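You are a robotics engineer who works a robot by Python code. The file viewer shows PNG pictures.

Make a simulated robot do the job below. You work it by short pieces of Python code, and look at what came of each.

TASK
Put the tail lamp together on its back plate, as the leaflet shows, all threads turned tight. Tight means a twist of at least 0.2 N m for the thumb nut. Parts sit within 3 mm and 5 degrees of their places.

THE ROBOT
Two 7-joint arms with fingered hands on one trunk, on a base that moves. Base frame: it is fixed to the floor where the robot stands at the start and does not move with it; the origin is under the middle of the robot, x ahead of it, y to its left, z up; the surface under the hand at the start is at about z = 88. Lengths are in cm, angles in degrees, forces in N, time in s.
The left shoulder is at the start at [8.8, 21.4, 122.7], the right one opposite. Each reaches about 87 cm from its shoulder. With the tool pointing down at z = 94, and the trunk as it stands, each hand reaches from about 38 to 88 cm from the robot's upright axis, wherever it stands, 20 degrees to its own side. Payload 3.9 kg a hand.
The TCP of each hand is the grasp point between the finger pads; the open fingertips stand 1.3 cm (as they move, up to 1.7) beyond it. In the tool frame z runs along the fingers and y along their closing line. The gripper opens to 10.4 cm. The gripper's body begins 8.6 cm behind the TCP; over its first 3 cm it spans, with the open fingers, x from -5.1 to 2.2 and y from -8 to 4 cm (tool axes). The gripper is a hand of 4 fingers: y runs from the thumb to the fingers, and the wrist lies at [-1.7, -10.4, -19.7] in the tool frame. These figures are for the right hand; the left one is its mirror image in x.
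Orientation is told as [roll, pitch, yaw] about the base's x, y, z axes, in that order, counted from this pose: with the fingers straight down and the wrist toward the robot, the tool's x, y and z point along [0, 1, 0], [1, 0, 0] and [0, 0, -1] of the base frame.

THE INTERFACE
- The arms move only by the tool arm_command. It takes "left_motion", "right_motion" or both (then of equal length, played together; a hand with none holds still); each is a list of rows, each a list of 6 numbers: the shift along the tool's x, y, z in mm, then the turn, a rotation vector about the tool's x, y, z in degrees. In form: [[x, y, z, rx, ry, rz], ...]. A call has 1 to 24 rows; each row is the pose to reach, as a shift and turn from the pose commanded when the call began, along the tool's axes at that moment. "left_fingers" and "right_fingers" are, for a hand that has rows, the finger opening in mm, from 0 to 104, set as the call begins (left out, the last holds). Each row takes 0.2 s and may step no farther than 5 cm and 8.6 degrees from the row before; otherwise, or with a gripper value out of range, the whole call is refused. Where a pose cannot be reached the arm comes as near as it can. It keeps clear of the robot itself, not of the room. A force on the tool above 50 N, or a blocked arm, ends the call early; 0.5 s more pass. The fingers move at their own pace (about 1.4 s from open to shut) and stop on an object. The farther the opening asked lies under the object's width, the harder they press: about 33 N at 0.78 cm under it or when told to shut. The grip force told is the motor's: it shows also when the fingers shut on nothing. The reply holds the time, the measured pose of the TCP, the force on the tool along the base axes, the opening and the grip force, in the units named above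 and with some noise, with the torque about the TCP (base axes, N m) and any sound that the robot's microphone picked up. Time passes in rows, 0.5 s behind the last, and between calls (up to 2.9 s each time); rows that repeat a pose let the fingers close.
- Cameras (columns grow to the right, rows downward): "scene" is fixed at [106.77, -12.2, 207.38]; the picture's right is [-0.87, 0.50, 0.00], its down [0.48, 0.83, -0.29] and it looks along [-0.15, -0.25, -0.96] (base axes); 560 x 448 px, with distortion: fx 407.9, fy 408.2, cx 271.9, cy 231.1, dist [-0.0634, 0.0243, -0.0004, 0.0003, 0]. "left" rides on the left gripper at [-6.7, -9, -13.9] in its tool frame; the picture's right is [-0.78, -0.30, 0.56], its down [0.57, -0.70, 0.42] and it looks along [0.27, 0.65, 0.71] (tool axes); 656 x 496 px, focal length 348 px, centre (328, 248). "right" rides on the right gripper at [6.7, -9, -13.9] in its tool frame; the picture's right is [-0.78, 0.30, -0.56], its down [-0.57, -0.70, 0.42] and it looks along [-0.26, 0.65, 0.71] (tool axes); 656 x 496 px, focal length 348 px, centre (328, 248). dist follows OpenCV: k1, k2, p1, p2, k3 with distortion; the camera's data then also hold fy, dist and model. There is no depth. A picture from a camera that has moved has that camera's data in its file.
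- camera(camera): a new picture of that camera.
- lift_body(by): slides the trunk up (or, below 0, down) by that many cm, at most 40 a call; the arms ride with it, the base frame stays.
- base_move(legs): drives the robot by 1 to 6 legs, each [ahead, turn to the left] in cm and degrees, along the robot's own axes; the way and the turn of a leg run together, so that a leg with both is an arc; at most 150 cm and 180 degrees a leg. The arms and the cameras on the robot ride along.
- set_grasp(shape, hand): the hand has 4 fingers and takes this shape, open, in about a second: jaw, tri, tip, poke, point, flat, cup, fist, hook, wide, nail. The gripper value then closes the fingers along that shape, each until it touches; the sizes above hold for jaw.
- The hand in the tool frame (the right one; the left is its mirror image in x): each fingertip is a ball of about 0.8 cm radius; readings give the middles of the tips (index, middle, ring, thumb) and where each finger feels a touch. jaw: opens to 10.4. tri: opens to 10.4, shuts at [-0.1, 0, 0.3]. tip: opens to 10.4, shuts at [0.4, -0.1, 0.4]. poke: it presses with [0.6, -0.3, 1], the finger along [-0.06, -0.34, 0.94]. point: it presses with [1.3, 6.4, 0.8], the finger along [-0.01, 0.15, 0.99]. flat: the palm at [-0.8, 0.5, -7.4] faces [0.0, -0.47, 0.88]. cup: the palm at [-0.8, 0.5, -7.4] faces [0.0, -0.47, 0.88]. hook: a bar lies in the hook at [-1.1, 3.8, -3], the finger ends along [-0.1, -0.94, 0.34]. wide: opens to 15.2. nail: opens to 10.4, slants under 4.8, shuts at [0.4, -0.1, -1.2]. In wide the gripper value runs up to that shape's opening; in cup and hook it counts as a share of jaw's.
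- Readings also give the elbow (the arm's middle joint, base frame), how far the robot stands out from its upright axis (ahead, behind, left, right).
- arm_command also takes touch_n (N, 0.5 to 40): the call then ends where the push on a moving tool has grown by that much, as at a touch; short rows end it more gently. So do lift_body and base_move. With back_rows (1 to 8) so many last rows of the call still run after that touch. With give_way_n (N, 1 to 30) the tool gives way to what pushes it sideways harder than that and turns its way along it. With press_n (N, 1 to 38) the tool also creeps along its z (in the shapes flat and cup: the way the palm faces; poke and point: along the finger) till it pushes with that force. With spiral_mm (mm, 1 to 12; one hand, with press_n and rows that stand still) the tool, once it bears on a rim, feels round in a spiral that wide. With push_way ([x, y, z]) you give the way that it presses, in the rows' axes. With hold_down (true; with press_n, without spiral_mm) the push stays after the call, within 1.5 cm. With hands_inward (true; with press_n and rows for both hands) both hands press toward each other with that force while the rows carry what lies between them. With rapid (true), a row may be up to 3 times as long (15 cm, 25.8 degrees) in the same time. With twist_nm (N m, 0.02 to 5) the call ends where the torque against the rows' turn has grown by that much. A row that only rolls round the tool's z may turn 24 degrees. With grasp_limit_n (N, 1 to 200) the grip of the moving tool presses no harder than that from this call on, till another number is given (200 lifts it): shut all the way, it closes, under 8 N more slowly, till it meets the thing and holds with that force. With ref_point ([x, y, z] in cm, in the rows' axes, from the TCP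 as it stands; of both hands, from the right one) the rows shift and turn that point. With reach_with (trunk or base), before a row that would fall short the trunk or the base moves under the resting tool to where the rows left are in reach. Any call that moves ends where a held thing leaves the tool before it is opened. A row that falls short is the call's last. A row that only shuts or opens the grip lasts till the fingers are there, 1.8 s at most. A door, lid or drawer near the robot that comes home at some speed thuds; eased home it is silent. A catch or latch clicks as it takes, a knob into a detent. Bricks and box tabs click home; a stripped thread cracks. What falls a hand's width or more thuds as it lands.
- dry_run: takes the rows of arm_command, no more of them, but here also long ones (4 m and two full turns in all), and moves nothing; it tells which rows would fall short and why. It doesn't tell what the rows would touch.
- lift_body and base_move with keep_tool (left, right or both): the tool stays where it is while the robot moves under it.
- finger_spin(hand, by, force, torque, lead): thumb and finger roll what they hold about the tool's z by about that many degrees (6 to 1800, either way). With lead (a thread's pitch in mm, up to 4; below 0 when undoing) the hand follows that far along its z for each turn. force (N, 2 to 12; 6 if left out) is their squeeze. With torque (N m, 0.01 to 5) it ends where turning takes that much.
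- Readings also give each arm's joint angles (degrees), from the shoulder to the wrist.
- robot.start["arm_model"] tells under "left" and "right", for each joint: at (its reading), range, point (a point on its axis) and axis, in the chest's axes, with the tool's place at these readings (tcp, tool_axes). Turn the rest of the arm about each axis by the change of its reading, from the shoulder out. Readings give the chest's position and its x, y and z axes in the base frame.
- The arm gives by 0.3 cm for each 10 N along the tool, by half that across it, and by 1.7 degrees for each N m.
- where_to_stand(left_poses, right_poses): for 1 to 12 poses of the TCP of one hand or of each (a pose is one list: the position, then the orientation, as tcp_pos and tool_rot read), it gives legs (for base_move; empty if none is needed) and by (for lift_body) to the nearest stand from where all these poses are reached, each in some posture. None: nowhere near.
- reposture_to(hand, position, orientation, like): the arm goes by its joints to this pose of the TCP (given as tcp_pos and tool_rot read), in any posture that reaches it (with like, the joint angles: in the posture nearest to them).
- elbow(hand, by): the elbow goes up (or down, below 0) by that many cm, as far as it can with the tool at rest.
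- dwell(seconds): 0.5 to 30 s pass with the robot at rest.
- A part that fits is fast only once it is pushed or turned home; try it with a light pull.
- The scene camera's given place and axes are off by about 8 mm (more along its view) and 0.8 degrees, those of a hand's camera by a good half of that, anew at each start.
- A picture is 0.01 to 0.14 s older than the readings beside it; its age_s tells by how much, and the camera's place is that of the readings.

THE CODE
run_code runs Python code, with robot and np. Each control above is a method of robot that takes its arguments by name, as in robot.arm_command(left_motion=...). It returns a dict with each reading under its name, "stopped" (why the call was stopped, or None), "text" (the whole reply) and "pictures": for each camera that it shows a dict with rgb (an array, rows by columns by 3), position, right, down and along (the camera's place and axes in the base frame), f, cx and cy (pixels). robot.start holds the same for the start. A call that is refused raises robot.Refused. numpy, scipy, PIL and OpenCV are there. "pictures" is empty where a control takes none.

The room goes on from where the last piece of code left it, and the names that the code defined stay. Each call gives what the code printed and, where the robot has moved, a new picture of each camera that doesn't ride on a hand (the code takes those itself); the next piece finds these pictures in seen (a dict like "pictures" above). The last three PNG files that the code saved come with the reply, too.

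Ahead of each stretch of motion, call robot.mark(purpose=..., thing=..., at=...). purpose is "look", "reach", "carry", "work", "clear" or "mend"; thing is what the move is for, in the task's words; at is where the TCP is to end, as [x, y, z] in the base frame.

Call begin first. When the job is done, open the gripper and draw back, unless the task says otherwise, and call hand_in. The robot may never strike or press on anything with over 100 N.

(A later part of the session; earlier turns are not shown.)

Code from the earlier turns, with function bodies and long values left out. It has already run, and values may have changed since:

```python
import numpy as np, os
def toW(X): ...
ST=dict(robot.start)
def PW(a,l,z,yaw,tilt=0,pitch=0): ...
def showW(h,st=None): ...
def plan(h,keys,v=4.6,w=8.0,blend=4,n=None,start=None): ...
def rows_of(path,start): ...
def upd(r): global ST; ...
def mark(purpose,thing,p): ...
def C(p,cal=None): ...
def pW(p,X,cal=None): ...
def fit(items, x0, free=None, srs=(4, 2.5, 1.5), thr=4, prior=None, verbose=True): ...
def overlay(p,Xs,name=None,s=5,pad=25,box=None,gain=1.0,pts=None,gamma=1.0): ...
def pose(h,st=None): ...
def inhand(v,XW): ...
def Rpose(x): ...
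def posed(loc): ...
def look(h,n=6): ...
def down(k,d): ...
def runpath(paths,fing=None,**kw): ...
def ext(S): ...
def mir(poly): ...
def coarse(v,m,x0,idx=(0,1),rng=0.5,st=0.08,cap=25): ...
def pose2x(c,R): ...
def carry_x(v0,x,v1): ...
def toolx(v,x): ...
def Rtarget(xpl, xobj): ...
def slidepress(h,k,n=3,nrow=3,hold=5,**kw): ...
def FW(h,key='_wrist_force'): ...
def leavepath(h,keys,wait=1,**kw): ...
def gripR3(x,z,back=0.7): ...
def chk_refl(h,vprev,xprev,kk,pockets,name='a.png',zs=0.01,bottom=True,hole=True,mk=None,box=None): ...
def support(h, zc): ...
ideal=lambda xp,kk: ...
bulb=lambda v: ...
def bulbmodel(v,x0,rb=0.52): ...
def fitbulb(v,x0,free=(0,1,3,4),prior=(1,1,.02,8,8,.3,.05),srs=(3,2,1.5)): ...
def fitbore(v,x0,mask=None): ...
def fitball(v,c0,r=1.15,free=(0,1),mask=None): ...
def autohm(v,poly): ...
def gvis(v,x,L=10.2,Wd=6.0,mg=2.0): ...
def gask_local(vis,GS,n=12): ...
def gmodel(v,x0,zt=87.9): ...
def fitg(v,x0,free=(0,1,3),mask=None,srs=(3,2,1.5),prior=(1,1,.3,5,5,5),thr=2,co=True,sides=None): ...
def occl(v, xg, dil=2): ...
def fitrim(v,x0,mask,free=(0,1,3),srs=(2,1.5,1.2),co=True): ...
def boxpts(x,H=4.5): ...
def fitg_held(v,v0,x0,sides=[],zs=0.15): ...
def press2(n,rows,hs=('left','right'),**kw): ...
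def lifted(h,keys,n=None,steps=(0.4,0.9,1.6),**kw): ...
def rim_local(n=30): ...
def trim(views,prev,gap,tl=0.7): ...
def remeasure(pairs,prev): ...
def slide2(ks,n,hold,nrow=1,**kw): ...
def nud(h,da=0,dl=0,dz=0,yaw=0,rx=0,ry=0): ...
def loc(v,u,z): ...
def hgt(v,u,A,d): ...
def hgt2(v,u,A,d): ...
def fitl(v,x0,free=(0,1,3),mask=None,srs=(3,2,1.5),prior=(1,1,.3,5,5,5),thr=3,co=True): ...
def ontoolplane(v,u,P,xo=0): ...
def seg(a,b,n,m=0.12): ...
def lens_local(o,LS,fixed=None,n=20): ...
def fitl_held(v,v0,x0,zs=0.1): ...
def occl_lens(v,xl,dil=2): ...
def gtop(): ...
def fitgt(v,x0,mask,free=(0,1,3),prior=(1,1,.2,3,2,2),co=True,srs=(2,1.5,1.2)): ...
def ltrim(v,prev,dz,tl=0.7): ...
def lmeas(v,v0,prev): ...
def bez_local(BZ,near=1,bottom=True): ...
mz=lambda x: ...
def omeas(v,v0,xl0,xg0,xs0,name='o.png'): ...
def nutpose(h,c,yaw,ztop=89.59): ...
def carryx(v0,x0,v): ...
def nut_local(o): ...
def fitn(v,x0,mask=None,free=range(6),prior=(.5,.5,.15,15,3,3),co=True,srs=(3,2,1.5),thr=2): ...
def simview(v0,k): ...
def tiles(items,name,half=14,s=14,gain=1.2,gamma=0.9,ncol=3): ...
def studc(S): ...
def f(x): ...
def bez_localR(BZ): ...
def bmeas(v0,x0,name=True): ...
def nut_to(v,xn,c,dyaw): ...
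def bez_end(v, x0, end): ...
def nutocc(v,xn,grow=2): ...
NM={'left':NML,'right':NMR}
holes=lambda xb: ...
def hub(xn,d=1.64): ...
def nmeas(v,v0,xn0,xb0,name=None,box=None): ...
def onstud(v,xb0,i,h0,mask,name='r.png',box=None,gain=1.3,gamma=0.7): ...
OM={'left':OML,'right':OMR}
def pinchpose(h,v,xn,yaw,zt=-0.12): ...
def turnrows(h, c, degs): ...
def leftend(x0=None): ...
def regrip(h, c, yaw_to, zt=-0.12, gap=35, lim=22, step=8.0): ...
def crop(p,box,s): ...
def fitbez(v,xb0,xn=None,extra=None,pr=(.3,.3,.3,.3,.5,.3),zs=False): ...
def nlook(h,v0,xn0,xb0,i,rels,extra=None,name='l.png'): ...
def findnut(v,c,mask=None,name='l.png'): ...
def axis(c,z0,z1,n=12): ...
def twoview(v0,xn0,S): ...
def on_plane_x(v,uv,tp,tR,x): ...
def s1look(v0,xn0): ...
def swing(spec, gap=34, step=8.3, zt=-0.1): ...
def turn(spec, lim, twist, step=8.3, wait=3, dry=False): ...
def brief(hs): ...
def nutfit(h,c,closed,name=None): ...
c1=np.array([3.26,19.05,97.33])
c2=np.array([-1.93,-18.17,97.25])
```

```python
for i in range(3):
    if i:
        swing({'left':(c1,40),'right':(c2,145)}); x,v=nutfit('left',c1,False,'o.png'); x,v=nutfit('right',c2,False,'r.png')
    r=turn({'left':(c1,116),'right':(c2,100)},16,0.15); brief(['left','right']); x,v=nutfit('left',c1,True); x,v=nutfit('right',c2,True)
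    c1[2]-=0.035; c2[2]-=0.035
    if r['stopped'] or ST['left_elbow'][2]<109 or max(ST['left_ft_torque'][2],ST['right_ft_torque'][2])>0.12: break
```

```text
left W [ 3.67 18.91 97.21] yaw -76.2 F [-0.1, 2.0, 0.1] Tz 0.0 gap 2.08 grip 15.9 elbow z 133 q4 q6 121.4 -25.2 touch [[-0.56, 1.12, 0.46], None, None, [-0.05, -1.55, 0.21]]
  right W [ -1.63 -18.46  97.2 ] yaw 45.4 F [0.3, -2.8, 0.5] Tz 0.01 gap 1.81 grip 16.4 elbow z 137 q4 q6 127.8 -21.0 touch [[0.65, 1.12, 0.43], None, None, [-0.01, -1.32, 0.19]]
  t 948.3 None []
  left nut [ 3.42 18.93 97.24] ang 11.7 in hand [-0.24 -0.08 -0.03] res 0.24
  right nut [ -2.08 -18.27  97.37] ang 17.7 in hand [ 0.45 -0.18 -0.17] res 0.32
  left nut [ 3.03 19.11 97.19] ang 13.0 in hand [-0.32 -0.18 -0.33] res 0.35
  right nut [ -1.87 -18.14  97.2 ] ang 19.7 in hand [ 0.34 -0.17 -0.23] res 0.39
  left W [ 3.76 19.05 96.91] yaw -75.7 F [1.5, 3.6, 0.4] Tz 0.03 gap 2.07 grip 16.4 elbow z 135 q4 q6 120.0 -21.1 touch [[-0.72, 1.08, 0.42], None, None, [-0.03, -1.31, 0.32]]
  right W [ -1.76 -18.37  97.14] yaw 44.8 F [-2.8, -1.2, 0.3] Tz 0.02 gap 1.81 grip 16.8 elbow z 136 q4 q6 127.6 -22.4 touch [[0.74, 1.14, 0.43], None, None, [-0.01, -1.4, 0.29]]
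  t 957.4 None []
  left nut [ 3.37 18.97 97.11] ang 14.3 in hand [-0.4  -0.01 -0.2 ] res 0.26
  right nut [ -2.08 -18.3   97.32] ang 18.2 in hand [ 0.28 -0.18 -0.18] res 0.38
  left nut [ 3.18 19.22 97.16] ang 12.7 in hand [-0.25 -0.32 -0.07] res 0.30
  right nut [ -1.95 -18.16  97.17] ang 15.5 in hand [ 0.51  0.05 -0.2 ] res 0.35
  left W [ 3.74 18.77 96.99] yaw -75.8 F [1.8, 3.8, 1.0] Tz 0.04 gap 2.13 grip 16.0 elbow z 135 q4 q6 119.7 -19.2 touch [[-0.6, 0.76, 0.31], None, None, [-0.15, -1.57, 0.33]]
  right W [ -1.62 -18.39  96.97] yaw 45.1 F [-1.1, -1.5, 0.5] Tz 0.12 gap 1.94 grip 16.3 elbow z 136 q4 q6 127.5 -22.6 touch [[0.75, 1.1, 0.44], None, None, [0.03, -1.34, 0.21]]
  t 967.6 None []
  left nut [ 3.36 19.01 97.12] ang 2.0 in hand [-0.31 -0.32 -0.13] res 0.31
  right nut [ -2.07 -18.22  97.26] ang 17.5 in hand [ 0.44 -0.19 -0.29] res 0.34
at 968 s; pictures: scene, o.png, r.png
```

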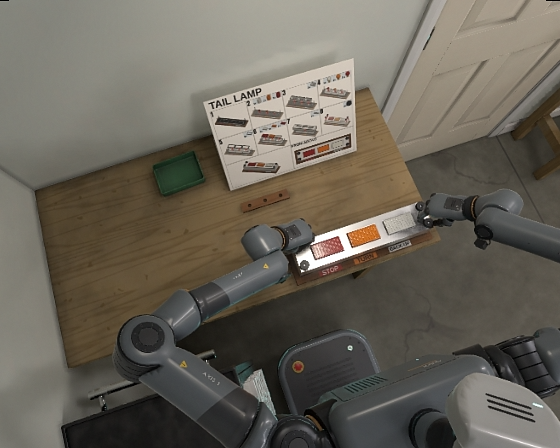

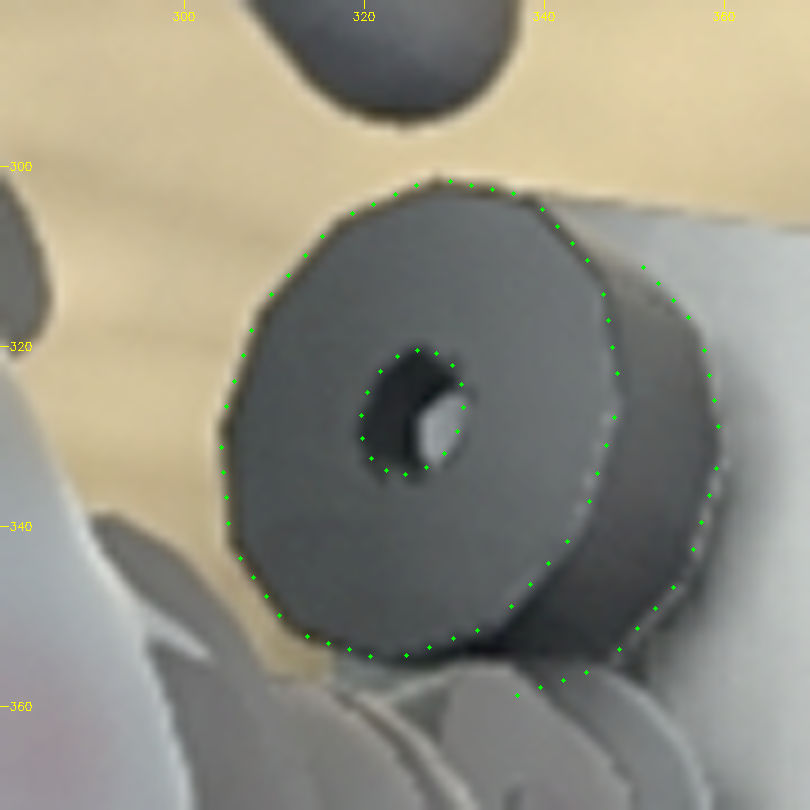

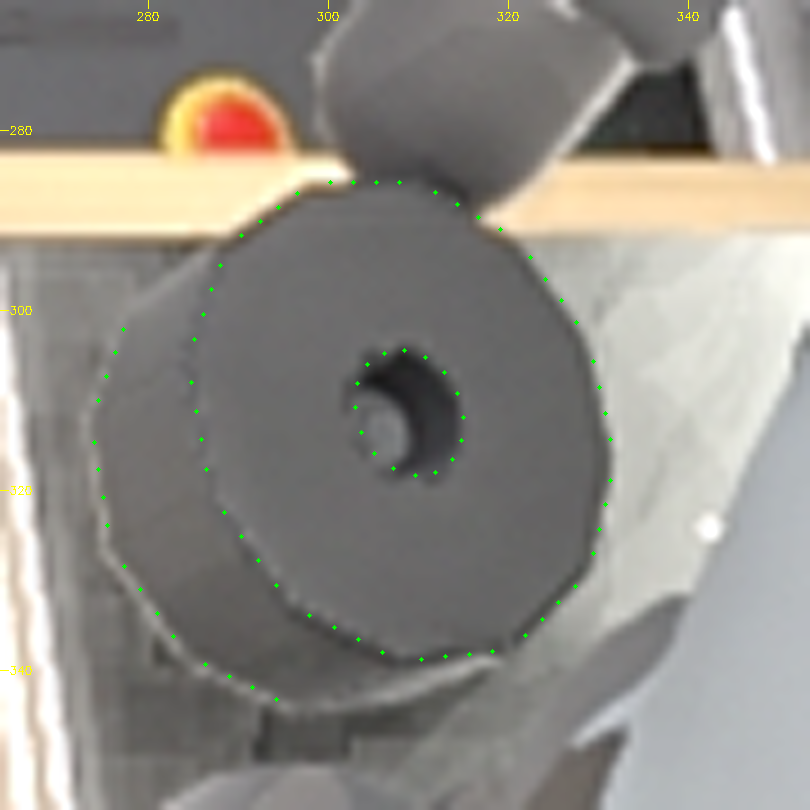

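```python
c1=np.array([3.28,19.02,97.14]); c2=np.array([-1.97,-18.2,97.15])
mark('work','thumb nut',pinchpose('left',None,c1,40))
swing({'left':(c1,40),'right':(c2,130)}); x,v=nutfit('left',c1,False,'o.png'); x,v=nutfit('right',c2,False,'r.png')
r=turn({'left':(c1,110),'right':(c2,70)},26,0.3,step=6.5); brief(['left','right']); x,v=nutfit('left',c1,True); x,v=nutfit('right',c2,True,'l.png')
```

```text
left nut [ 3.33 19.11 97.16] ang 29.9 in hand [-0.22  0.07 -0.02] res 0.33
  right nut [ -1.95 -18.2   97.33] ang 19.1 in hand [ 0.47 -0.16 -0.33] res 0.37
  left W [ 3.65 19.2  97.13] yaw -69.8 F [-2.4, -1.8, -0.7] Tz 0.15 gap 1.96 grip 26.1 elbow z 135 q4 q6 122.3 -19.5 touch [[-0.89, 1.35, 0.34], None, None, [-0.25, -1.26, 0.28]]
  right W [ -1.58 -18.28  97.02] yaw 60.2 F [3.2, 2.2, -0.4] Tz 0.22 gap 1.72 grip 26.4 elbow z 132 q4 q6 121.1 -40.1 touch [[0.76, 1.18, 0.31], None, None, [0.06, -1.31, 0.24]]
  t 977.3 None []
  left nut [ 3.39 18.95 97.13] ang 12.0 in hand [-0.32  0.14 -0.01] res 0.34
  right nut [ -2.   -18.2   97.26] ang 13.7 in hand [ 0.4  -0.14 -0.24] res 0.30
at 977 s; pictures: scene, o.png, r.png, l.png
```

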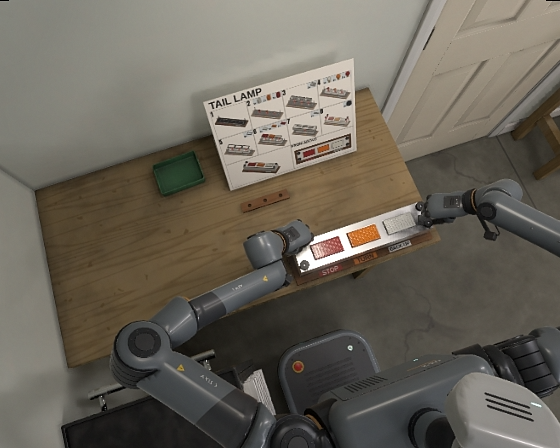

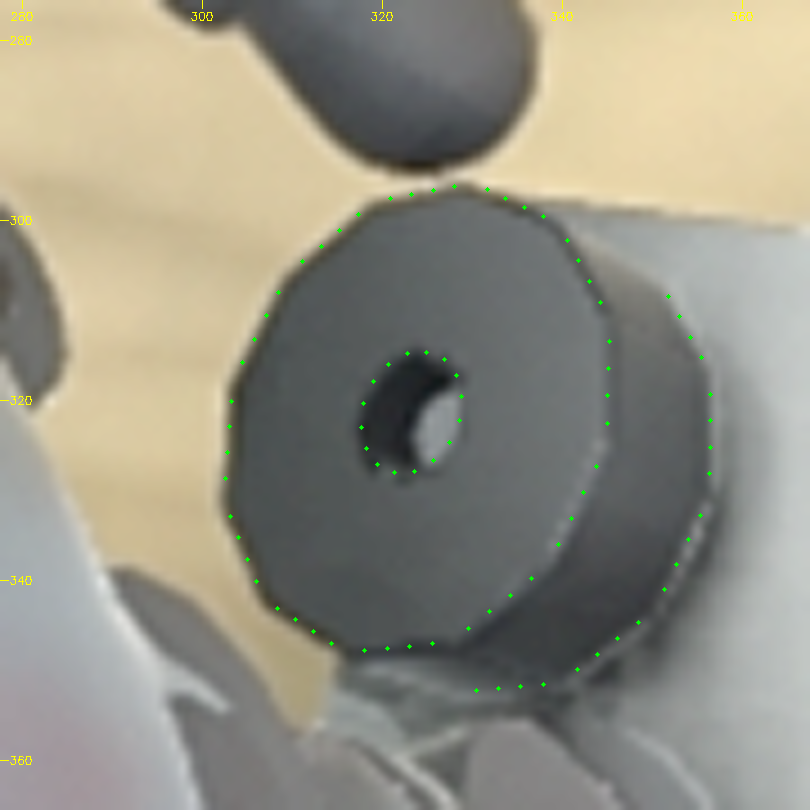

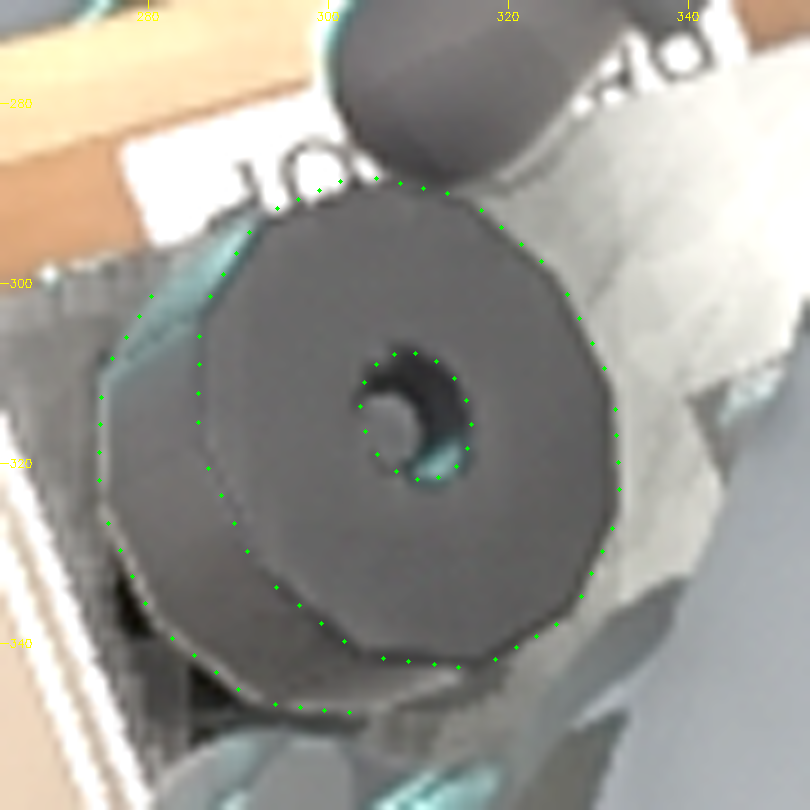

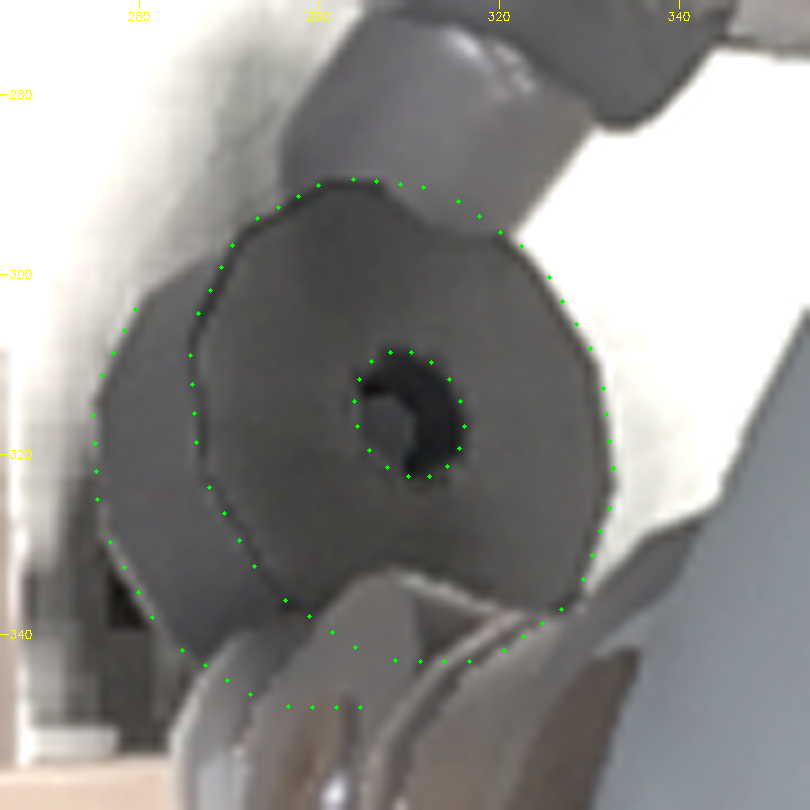

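```python
c1=np.array([3.3,19.02,97.11]); c2=np.array([-1.97,-18.2,97.18])
mark('work','thumb nut',pinchpose('left',None,c1,40))
swing({'left':(c1,40),'right':(c2,115)}); x,v=nutfit('left',c1,False,'o.png'); x,v=nutfit('right',c2,False,'r.png')
r=turn({'left':(c1,110),'right':(c2,58)},32,0.32,step=6.5); brief(['left','right']); x,v=nutfit('left',c1,True,'o.png'); x,v=nutfit('right',c2,True,'r.png')
```

```text
left nut [ 3.11 19.1  97.11] ang 13.6 in hand [-0.42  0.03 -0.15] res 0.31
  right nut [ -1.85 -18.11  97.16] ang 15.1 in hand [ 0.31  0.15 -0.04] res 0.38
  left W [ 3.81 19.5  97.01] yaw -58.6 F [-2.3, 0.6, -0.2] Tz 0.24 gap 1.76 grip 32.3 elbow z 131 q4 q6 123.8 -27.6 touch [[-0.68, 1.25, 0.35], None, None, [-0.08, -1.2, 0.18]]
  right W [ -1.64 -18.3   97.06] yaw 63.6 F [0.3, 0.2, -0.1] Tz 0.27 gap 1.67 grip 32.5 elbow z 130 q4 q6 119.9 -44.6 touch [[0.68, 1.24, 0.4], None, None, [0.14, -1.19, 0.18]]
  t 988.5 stopped in row 19 (right hand): the torque grew by the amount asked; the commanded pose is now the measured one ['stopped in row 19 (right hand): the torque grew by the amount asked; the commanded pose is now the measured one']
  left nut [ 3.44 19.2  97.12] ang 12.3 in hand [-0.47  0.07 -0.1 ] res 0.30
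  right nut [ -2.09 -18.19  97.3 ] ang 1.4 in hand [ 0.45 -0.11 -0.24] res 0.27
at 988 s; pictures: scene, o.png, r.png
```

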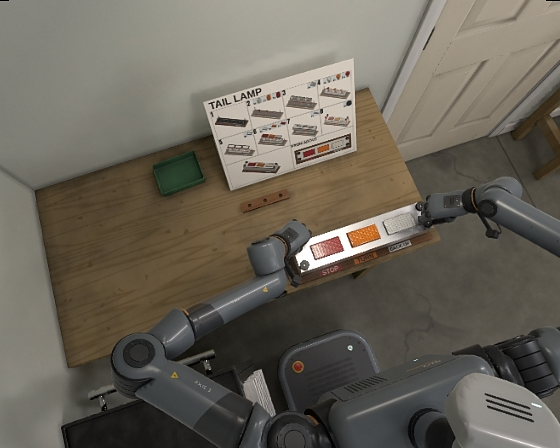

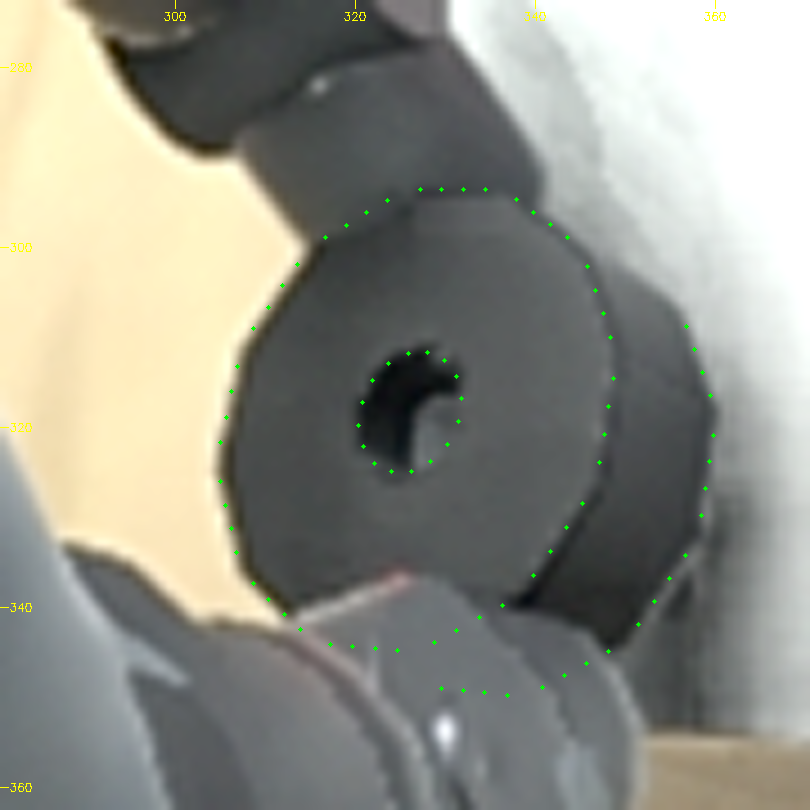

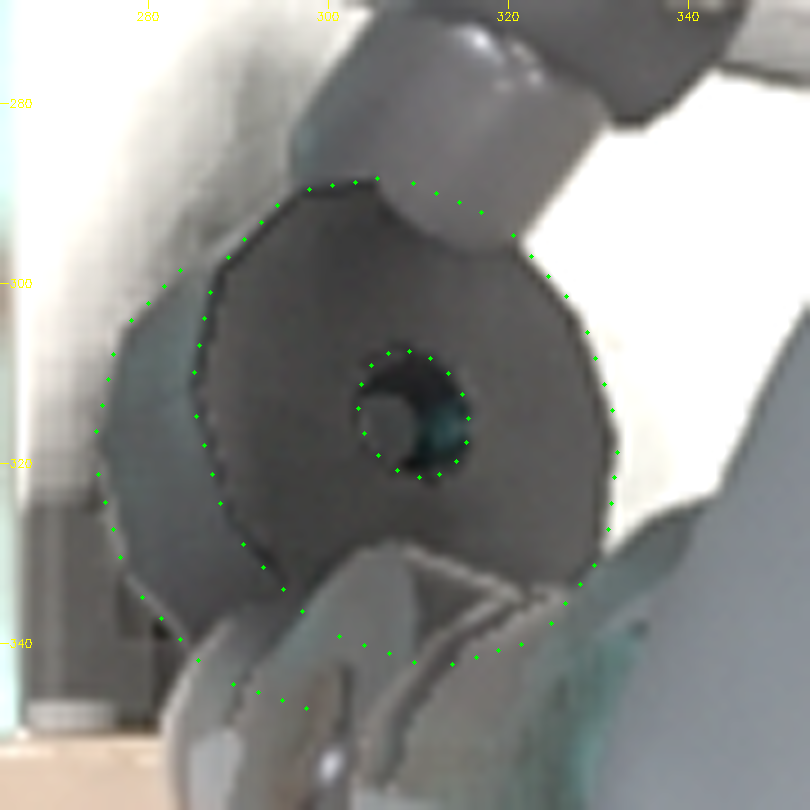

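```python
def hop(spec,gap=35,zt=-0.1):
    paths={}
    for h,(c,y) in spec.items():
        p0=pose(h); y0=showW(h)[1][2]; k=pinchpose(h,None,np.array(c),y,zt)
        a=toW(p0[0]); b=toW(k[0])
        keys=[PW(a[0],a[1],a[2]+2.3,y0+0.15*(y-y0)),PW(b[0],b[1],b[2]+2.3,y0+0.8*(y-y0)),k]
        paths[h]=keys
    N=max(len(plan(h,k,v=2.0,w=8.0,blend=0.9)) for h,k in paths.items())
    P={h:[pose(h)]+plan(h,k,v=2.0,w=8.0,blend=0.9,n=N) for h,k in paths.items()}
    for h in P: print(h,[np.round(toW(p[0]),1).tolist() for p in P[h]])
    return P
c0=np.array([-1.97,19.06,97.22]); c3=np.array([3.22,-18.22,97.1])
P=hop({'left':(c0,40),'right':(c3,140)})
print(robot.dry_run(left_motion=rows_of(P['left'],pose('left')),right_motion=rows_of(P['right'],pose('right')))['text'].split('\n')[0])
```

```text
left [[3.8, 19.5, 97.0], [3.8, 19.5, 97.6], [3.8, 19.5, 98.8], [3.3, 19.5, 99.3], [2.7, 19.5, 99.3], [1.9, 19.5, 99.3], [1.2, 19.5, 99.4], [0.5, 19.5, 99.4], [-0.2, 19.5, 99.4], [-1.0, 19.5, 99.4], [-1.6, 19.5, 99.4], [-2.1, 19.5, 99.0], [-2.1, 19.5, 98.2], [-2.1, 19.5, 97.5], [-2.1, 19.5, 97.1]]
right [[-1.6, -18.3, 97.1], [-1.6, -18.3, 97.7], [-1.6, -18.3, 98.8], [-1.2, -18.3, 99.3], [-0.7, -18.2, 99.3], [-0.1, -18.1, 99.3], [0.6, -18.1, 99.3], [1.2, -18.0, 99.3], [1.8, -18.0, 99.3], [2.4, -17.9, 99.3], [2.9, -17.9, 99.2], [3.3, -17.8, 98.9], [3.4, -17.8, 98.1], [3.4, -17.8, 97.4], [3.4, -17.8, 97.0]]
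every row is in reach
at 988 s; pictures: scene
```

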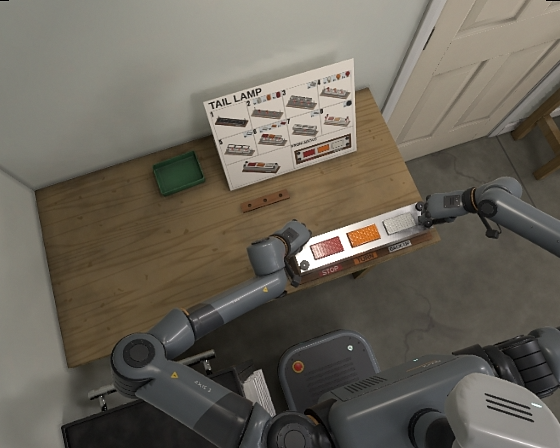

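```python
mark('reach','thumb nut',P['left'][-1])
for h in P: P[h]=[P[h][0]]+P[h]
runpath(P,{'left':36,'right':36}); brief(['left','right'])
x,v=nutfit('left',c0,False,'o.png'); x,v=nutfit('right',c3,False,'r.png')
turn({'left':(c0,110),'right':(c3,90)},12,0.15,dry=True)
```

```text
left W [-2.1  19.29 97.05] yaw 39.5 F [0.4, -0.6, -0.2] Tz -0.03 gap 3.77 grip 0.1 elbow z 120 q4 q6 127.8 -112.5 touch None
  right W [  3.37 -17.94  97.1 ] yaw 139.6 F [0.8, 0.6, 0.1] Tz 0.01 gap 3.65 grip 0.1 elbow z 122 q4 q6 88.8 -104.4 touch None
  t 993.1 None []
  left nut [-1.94 19.12 97.22] ang 21.5 in hand [-0.24  0.02 -0.17] res 0.31
  right nut [  3.23 -18.23  97.21] ang 3.7 in hand [ 0.31 -0.08 -0.11] res 0.42
every row is in reach
at 993 s; pictures: scene, o.png, r.png
```

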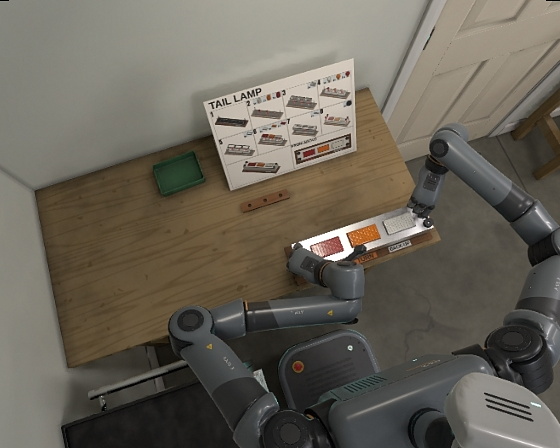

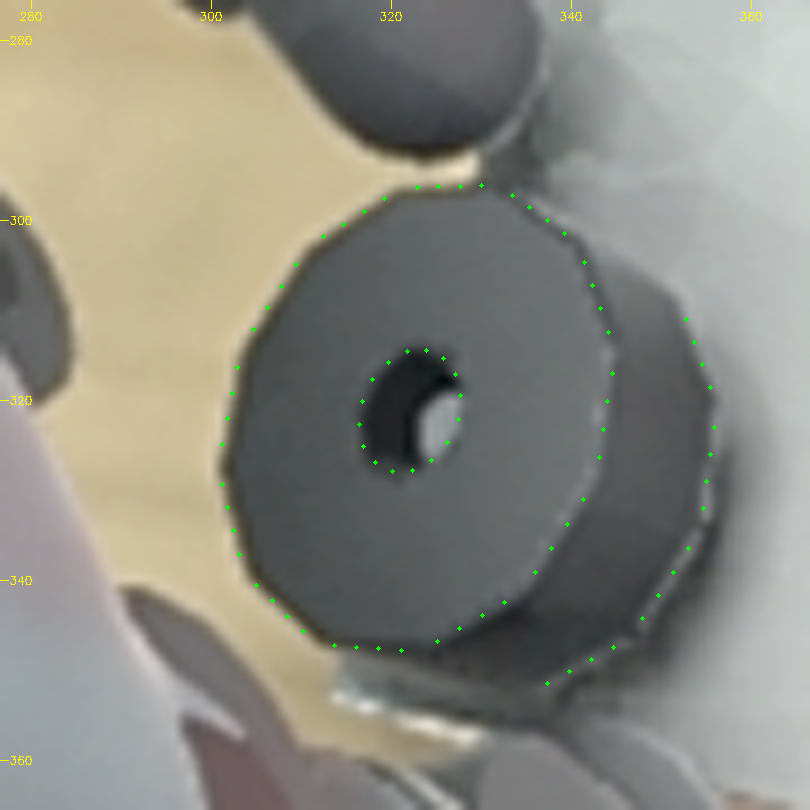

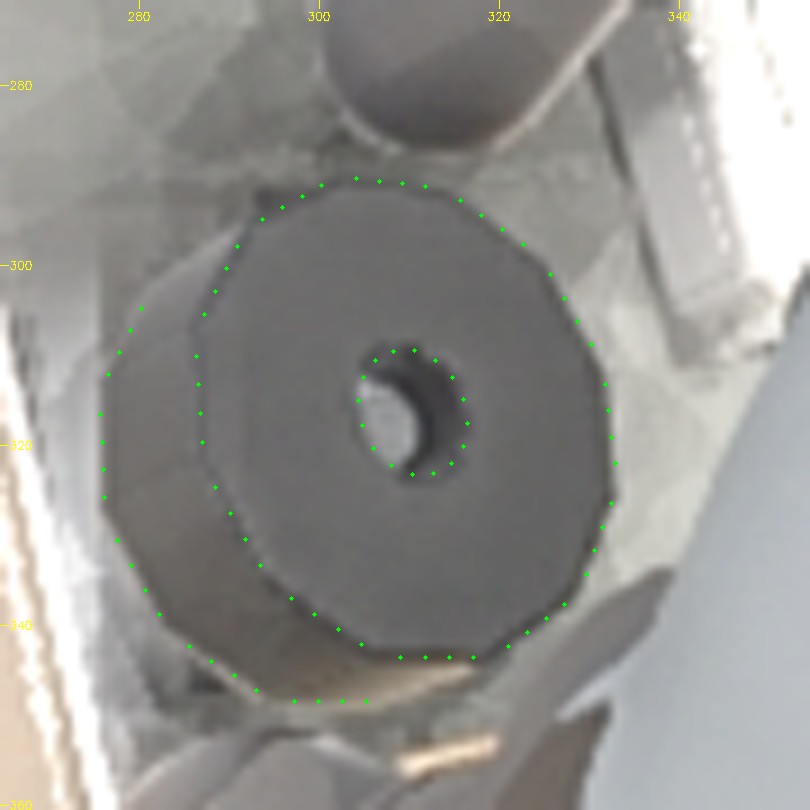

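```python
mark('work','thumb nut',down(pose('left'),0.1))
for i in range(3):
    if i:
        swing({'left':(c0,40)}); x,v=nutfit('left',c0,False,'o.png')
    r=turn({'left':(c0,110)},18,0.17); brief(['left']); x,v=nutfit('left',c0,True)
    c0[2]-=0.035
    if r['stopped'] or ST['left_elbow'][2]<109 or ST['left_ft_torque'][2]>0.08: break
```

```text
left W [-1.7  19.15 97.  ] yaw -70.5 F [-4.3, -1.9, 0.0] Tz 0.06 gap 1.85 grip 17.9 elbow z 136 q4 q6 130.3 -17.7 touch [[-0.78, 1.17, 0.46], None, None, [0.1, -1.32, 0.2]]
  t 997.8 None []
  left nut [-1.86 19.07 97.15] ang 23.7 in hand [-0.17  0.02 -0.15] res 0.32
  left nut [-1.98 19.11 97.19] ang 22.9 in hand [-0.43 -0.01 -0.08] res 0.28
  left W [-1.6  19.15 97.11] yaw -70.0 F [-1.6, 1.6, 1.9] Tz 0.02 gap 1.91 grip 18.0 elbow z 136 q4 q6 130.0 -16.8 touch [[-0.71, 1.29, 0.37], None, None, [-0.13, -1.14, 0.23]]
  t 1007.4 None []
  left nut [-1.97 18.98 97.14] ang 7.6 in hand [-0.4   0.04 -0.04] res 0.37
  left nut [-1.98 19.1  97.19] ang 7.1 in hand [-0.29 -0.05 -0.09] res 0.28
  left W [-1.53 19.16 96.91] yaw -69.7 F [-4.6, -0.2, 0.5] Tz 0.14 gap 1.79 grip 18.0 elbow z 137 q4 q6 130.2 -16.7 touch [[-0.81, 1.26, 0.35], None, None, [-0.08, -1.14, 0.29]]
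  t 1016.1 None []
  left nut [-1.88 18.92 97.01] ang 15.5 in hand [-0.41  0.11 -0.11] res 0.34
at 1016 s; pictures: scene, o.png
```

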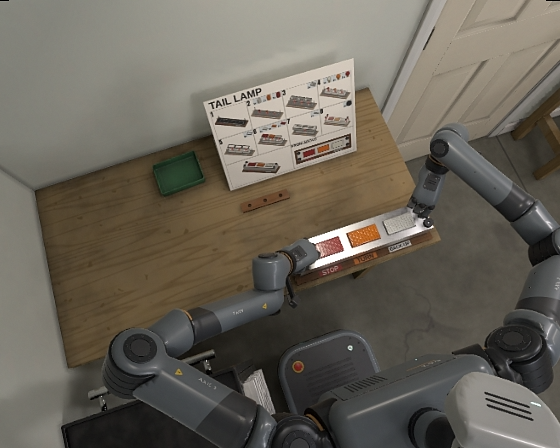

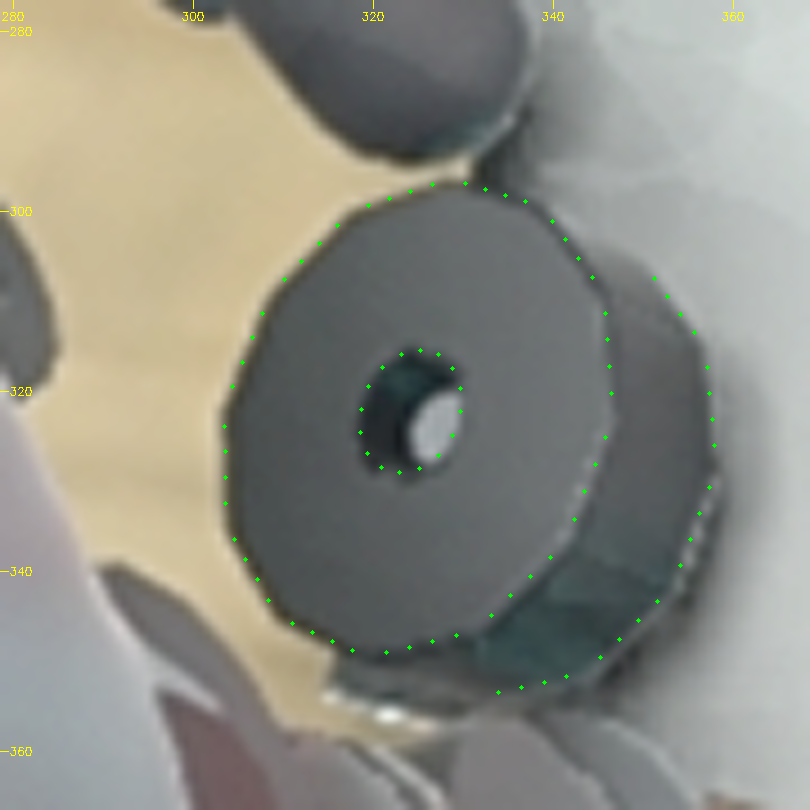

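```python
c0=np.array([-1.95,19.02,97.12]); c3=np.array([3.22,-18.22,97.15])
mark('work','thumb nut',pinchpose('left',None,c0,40))
swing({'left':(c0,40)}); x,v=nutfit('left',c0,False)
r=turn({'left':(c0,96),'right':(c3,85)},32,0.33,step=6.0); brief(['left','right']); x,v=nutfit('left',c0,True,'o.png'); x,v=nutfit('right',c3,True,'r.png')
```

```text
left nut [-1.91 19.19 97.09] ang 16.8 in hand [-0.36 -0.21  0.01] res 0.28
  left W [-1.74 19.49 97.  ] yaw -6.2 F [1.4, 1.5, 0.9] Tz 0.16 gap 1.51 grip 32.5 elbow z 127 q4 q6 136.7 -75.0 touch [[-0.7, 0.98, 0.35], None, None, [-0.09, -1.42, 0.35]]
  right W [  3.43 -17.93  96.93] yaw 99.9 F [0.6, -0.8, -0.2] Tz 0.29 gap 1.51 grip 32.1 elbow z 123 q4 q6 97.5 -80.3 touch [[0.63, 0.96, 0.35], None, None, [-0.15, -1.4, 0.23]]
  t 1026.5 stopped in row 12 (right hand): the torque grew by the amount asked; the commanded pose is now the measured one ['stopped in row 12 (right hand): the torque grew by the amount asked; the commanded pose is now the measured one']
  left nut [-1.93 19.11 96.97] ang 5.1 in hand [-0.4  -0.15  0.03] res 0.31
  right nut [  3.31 -18.13  97.14] ang 10.8 in hand [ 0.16 -0.18 -0.21] res 0.37
at 1026 s; pictures: scene, o.png, r.png
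```

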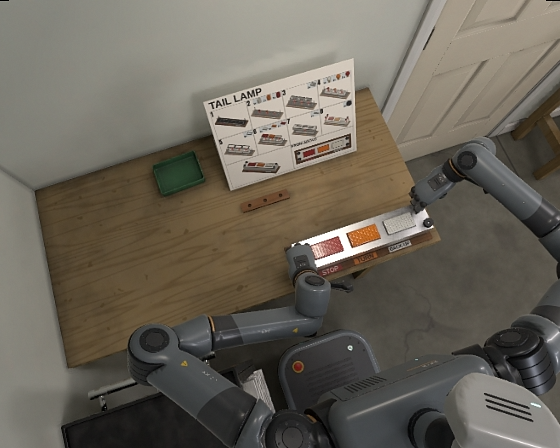

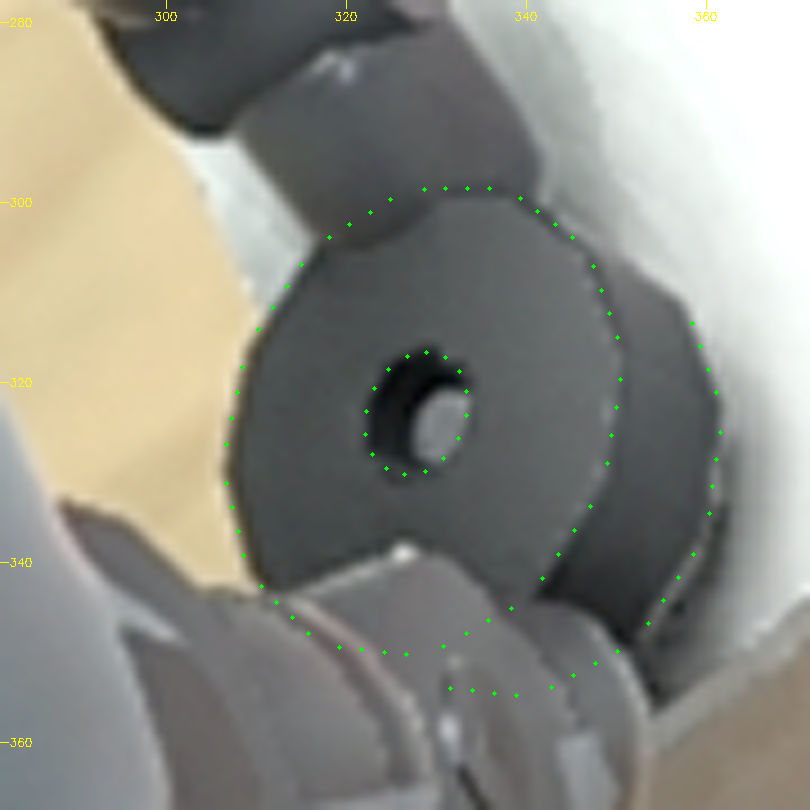

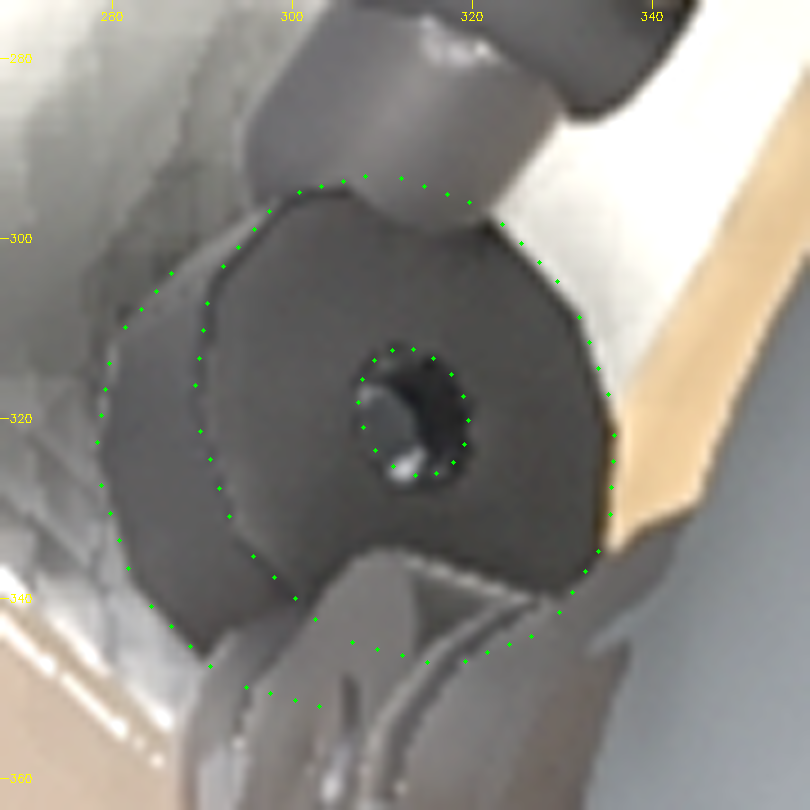

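```python
mark('work','thumb nut',pose('left'))
r=turn({'left':(c0,66)},32,0.17,step=6.0,wait=0); brief(['left']); x,v=nutfit('left',c0,True,'o.png')
if not r['stopped'] and ST['left_ft_torque'][2]<0.28:
    swing({'left':(c0,35)}); x,v=nutfit('left',c0,False)
    r=turn({'left':(c0,100)},32,0.33,step=6.0); brief(['left']); x,v=nutfit('left',c0,True,'o.png')
```

```text
left W [-1.49 19.06 97.18] yaw -55.9 F [1.2, 2.9, 0.5] Tz 0.33 gap 1.53 grip 31.8 elbow z 133 q4 q6 132.9 -28.1 touch [[-0.87, 0.98, 0.35], None, None, [-0.01, -1.41, 0.28]]
  t 1030.3 stopped in row 9 (left hand): the torque grew by the amount asked; the commanded pose is now the measured one ['stopped in row 9 (left hand): the torque grew by the amount asked; the commanded pose is now the measured one']
  left nut [-1.88 18.94 97.1 ] ang 20.1 in hand [-0.39 -0.11  0.08] res 0.33
at 1030 s; pictures: scene, o.png
```

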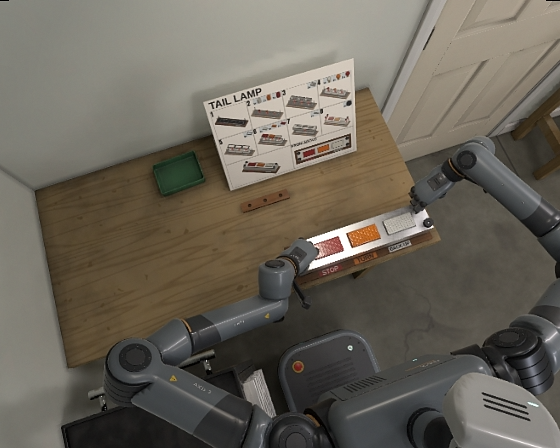

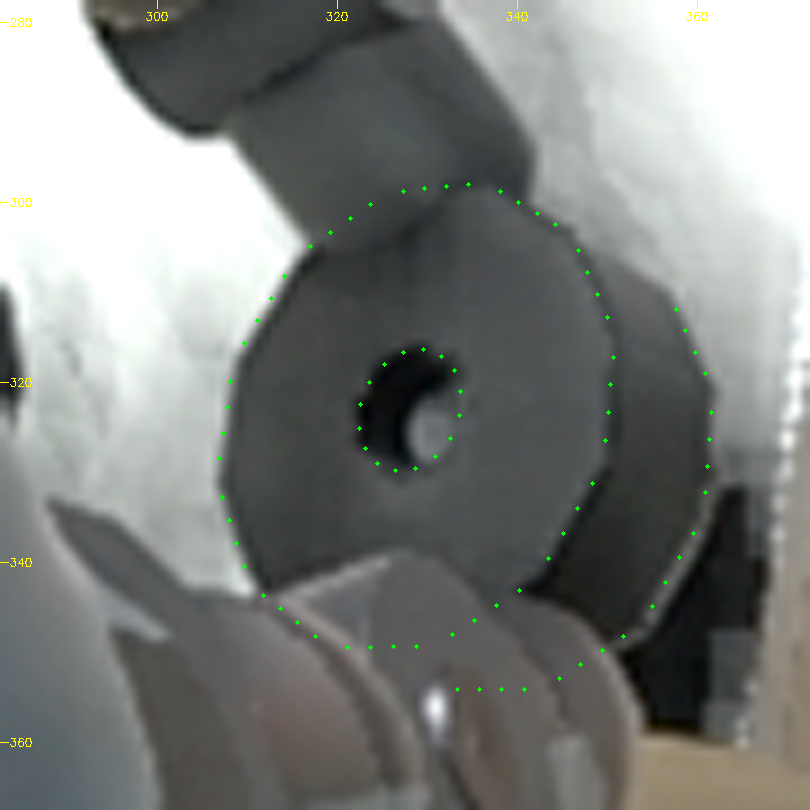

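```python
c1=np.array([3.3,19.05,97.12]); c2=np.array([-1.97,-18.18,97.17])
P=hop({'left':(c1,20),'right':(c2,122)})
print(robot.dry_run(left_motion=rows_of(P['left'],pose('left')),right_motion=rows_of(P['right'],pose('right')))['text'].split('\n')[0])
mark('reach','thumb nut',P['left'][-1])
for h in P: P[h]=[P[h][0]]+P[h]
runpath(P,{'left':36,'right':36}); brief(['left','right'])
xa_,v=nutfit('left',c1,False,'o.png'); xb_,v=nutfit('right',c2,False,'r.png')
```

```text
left [[-1.5, 19.1, 97.2], [-1.5, 19.1, 98.0], [-1.3, 19.1, 99.2], [-0.7, 19.1, 99.5], [0.1, 19.2, 99.4], [0.8, 19.3, 99.4], [1.6, 19.3, 99.4], [2.3, 19.4, 99.4], [3.0, 19.5, 99.2], [3.3, 19.5, 98.4], [3.3, 19.5, 97.5], [3.3, 19.5, 97.0]]
right [[3.4, -18.0, 97.0], [3.4, -18.0, 97.4], [3.4, -18.0, 98.4], [3.1, -18.0, 99.2], [2.1, -17.9, 99.3], [1.2, -17.9, 99.3], [0.3, -17.9, 99.3], [-0.6, -17.9, 99.3], [-1.5, -17.9, 99.1], [-1.7, -17.9, 98.2], [-1.7, -17.9, 97.4], [-1.7, -17.9, 97.1]]
every row is in reach
  left W [ 3.28 19.52 96.91] yaw 19.6 F [0.4, -0.1, 0.1] Tz -0.01 gap 3.77 grip 0.0 elbow z 127 q4 q6 126.0 -88.3 touch None
  right W [ -1.68 -17.9   97.16] yaw 121.2 F [0.8, 0.0, 0.8] Tz 0.01 gap 3.65 grip 0.0 elbow z 124 q4 q6 104.1 -89.2 touch None
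  t 1034.2 None []
  left nut [ 3.28 19.   97.08] ang 13.4 in hand [-0.49 -0.17 -0.18] res 0.27
  right nut [ -1.97 -18.27  97.37] ang 30.0 in hand [ 0.44 -0.18 -0.21] res 0.39
at 1034 s; pictures: scene, o.png, r.png
```

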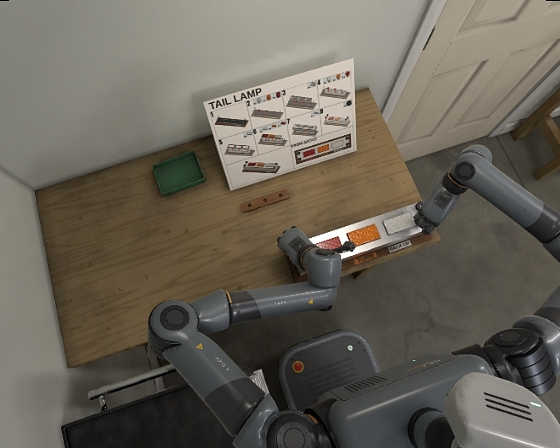

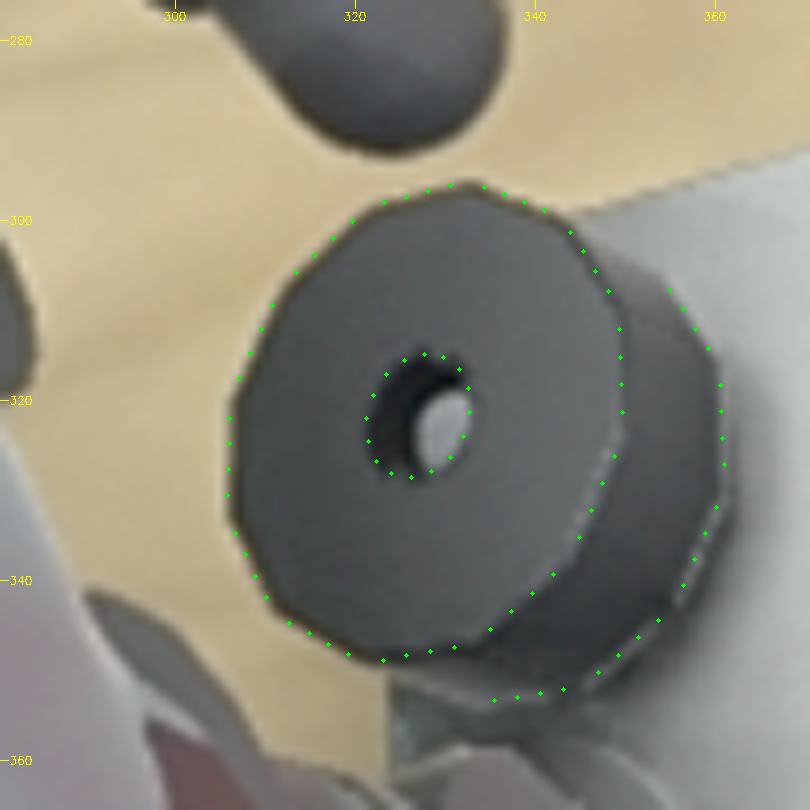

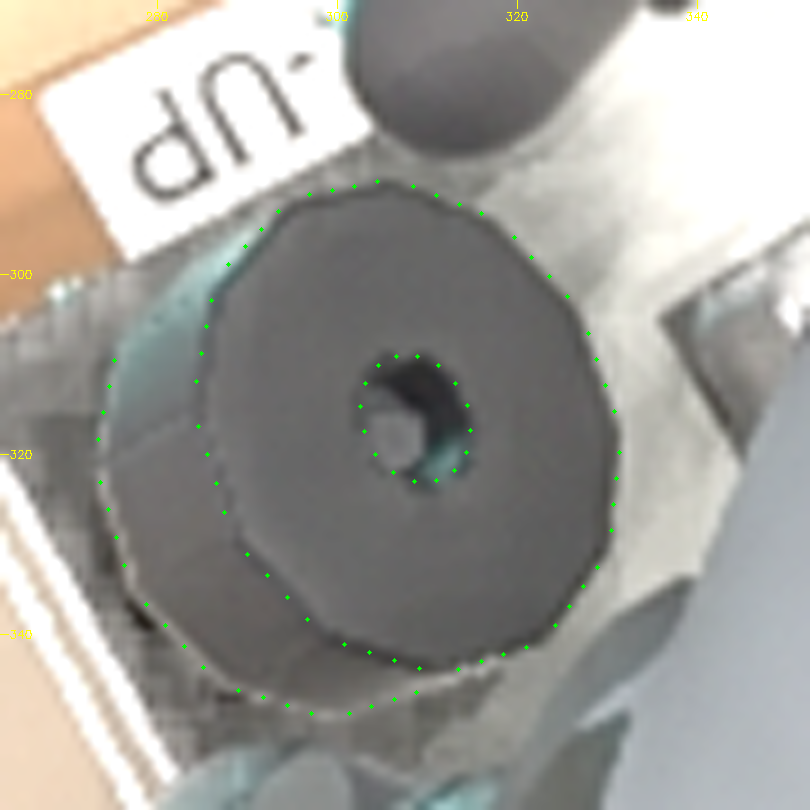

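```python
mark('work','thumb nut',pose('left'))
r=turn({'left':(c1,75),'right':(c2,60)},32,0.33,step=5.0); brief(['left','right']); x,v=nutfit('left',c1,True,'o.png'); x,v=nutfit('right',c2,True,'r.png')
```

```text
left W [ 3.64 19.39 96.95] yaw -17.3 F [-1.2, 1.7, 0.0] Tz 0.18 gap 1.8 grip 32.0 elbow z 130 q4 q6 128.9 -58.0 touch [[-0.81, 1.01, 0.41], None, None, [0.0, -1.38, 0.21]]
  right W [ -2.   -17.95  97.01] yaw 92.8 F [1.9, 1.4, -0.6] Tz 0.36 gap 1.36 grip 32.2 elbow z 127 q4 q6 110.9 -68.3 touch [[0.62, 0.96, 0.42], None, None, [-0.49, -1.34, 0.06]]
  t 1038.1 stopped in row 11 (right hand): the torque grew by the amount asked; the commanded pose is now the measured one ['stopped in row 11 (right hand): the torque grew by the amount asked; the commanded pose is now the measured one']
  left nut [ 3.35 19.04 97.13] ang 4.3 in hand [-0.42 -0.17 -0.18] res 0.28
  right nut [ -2.02 -18.16  97.16] ang 2.8 in hand [ 0.04 -0.21 -0.15] res 0.39
at 1038 s; pictures: scene, o.png, r.png
```

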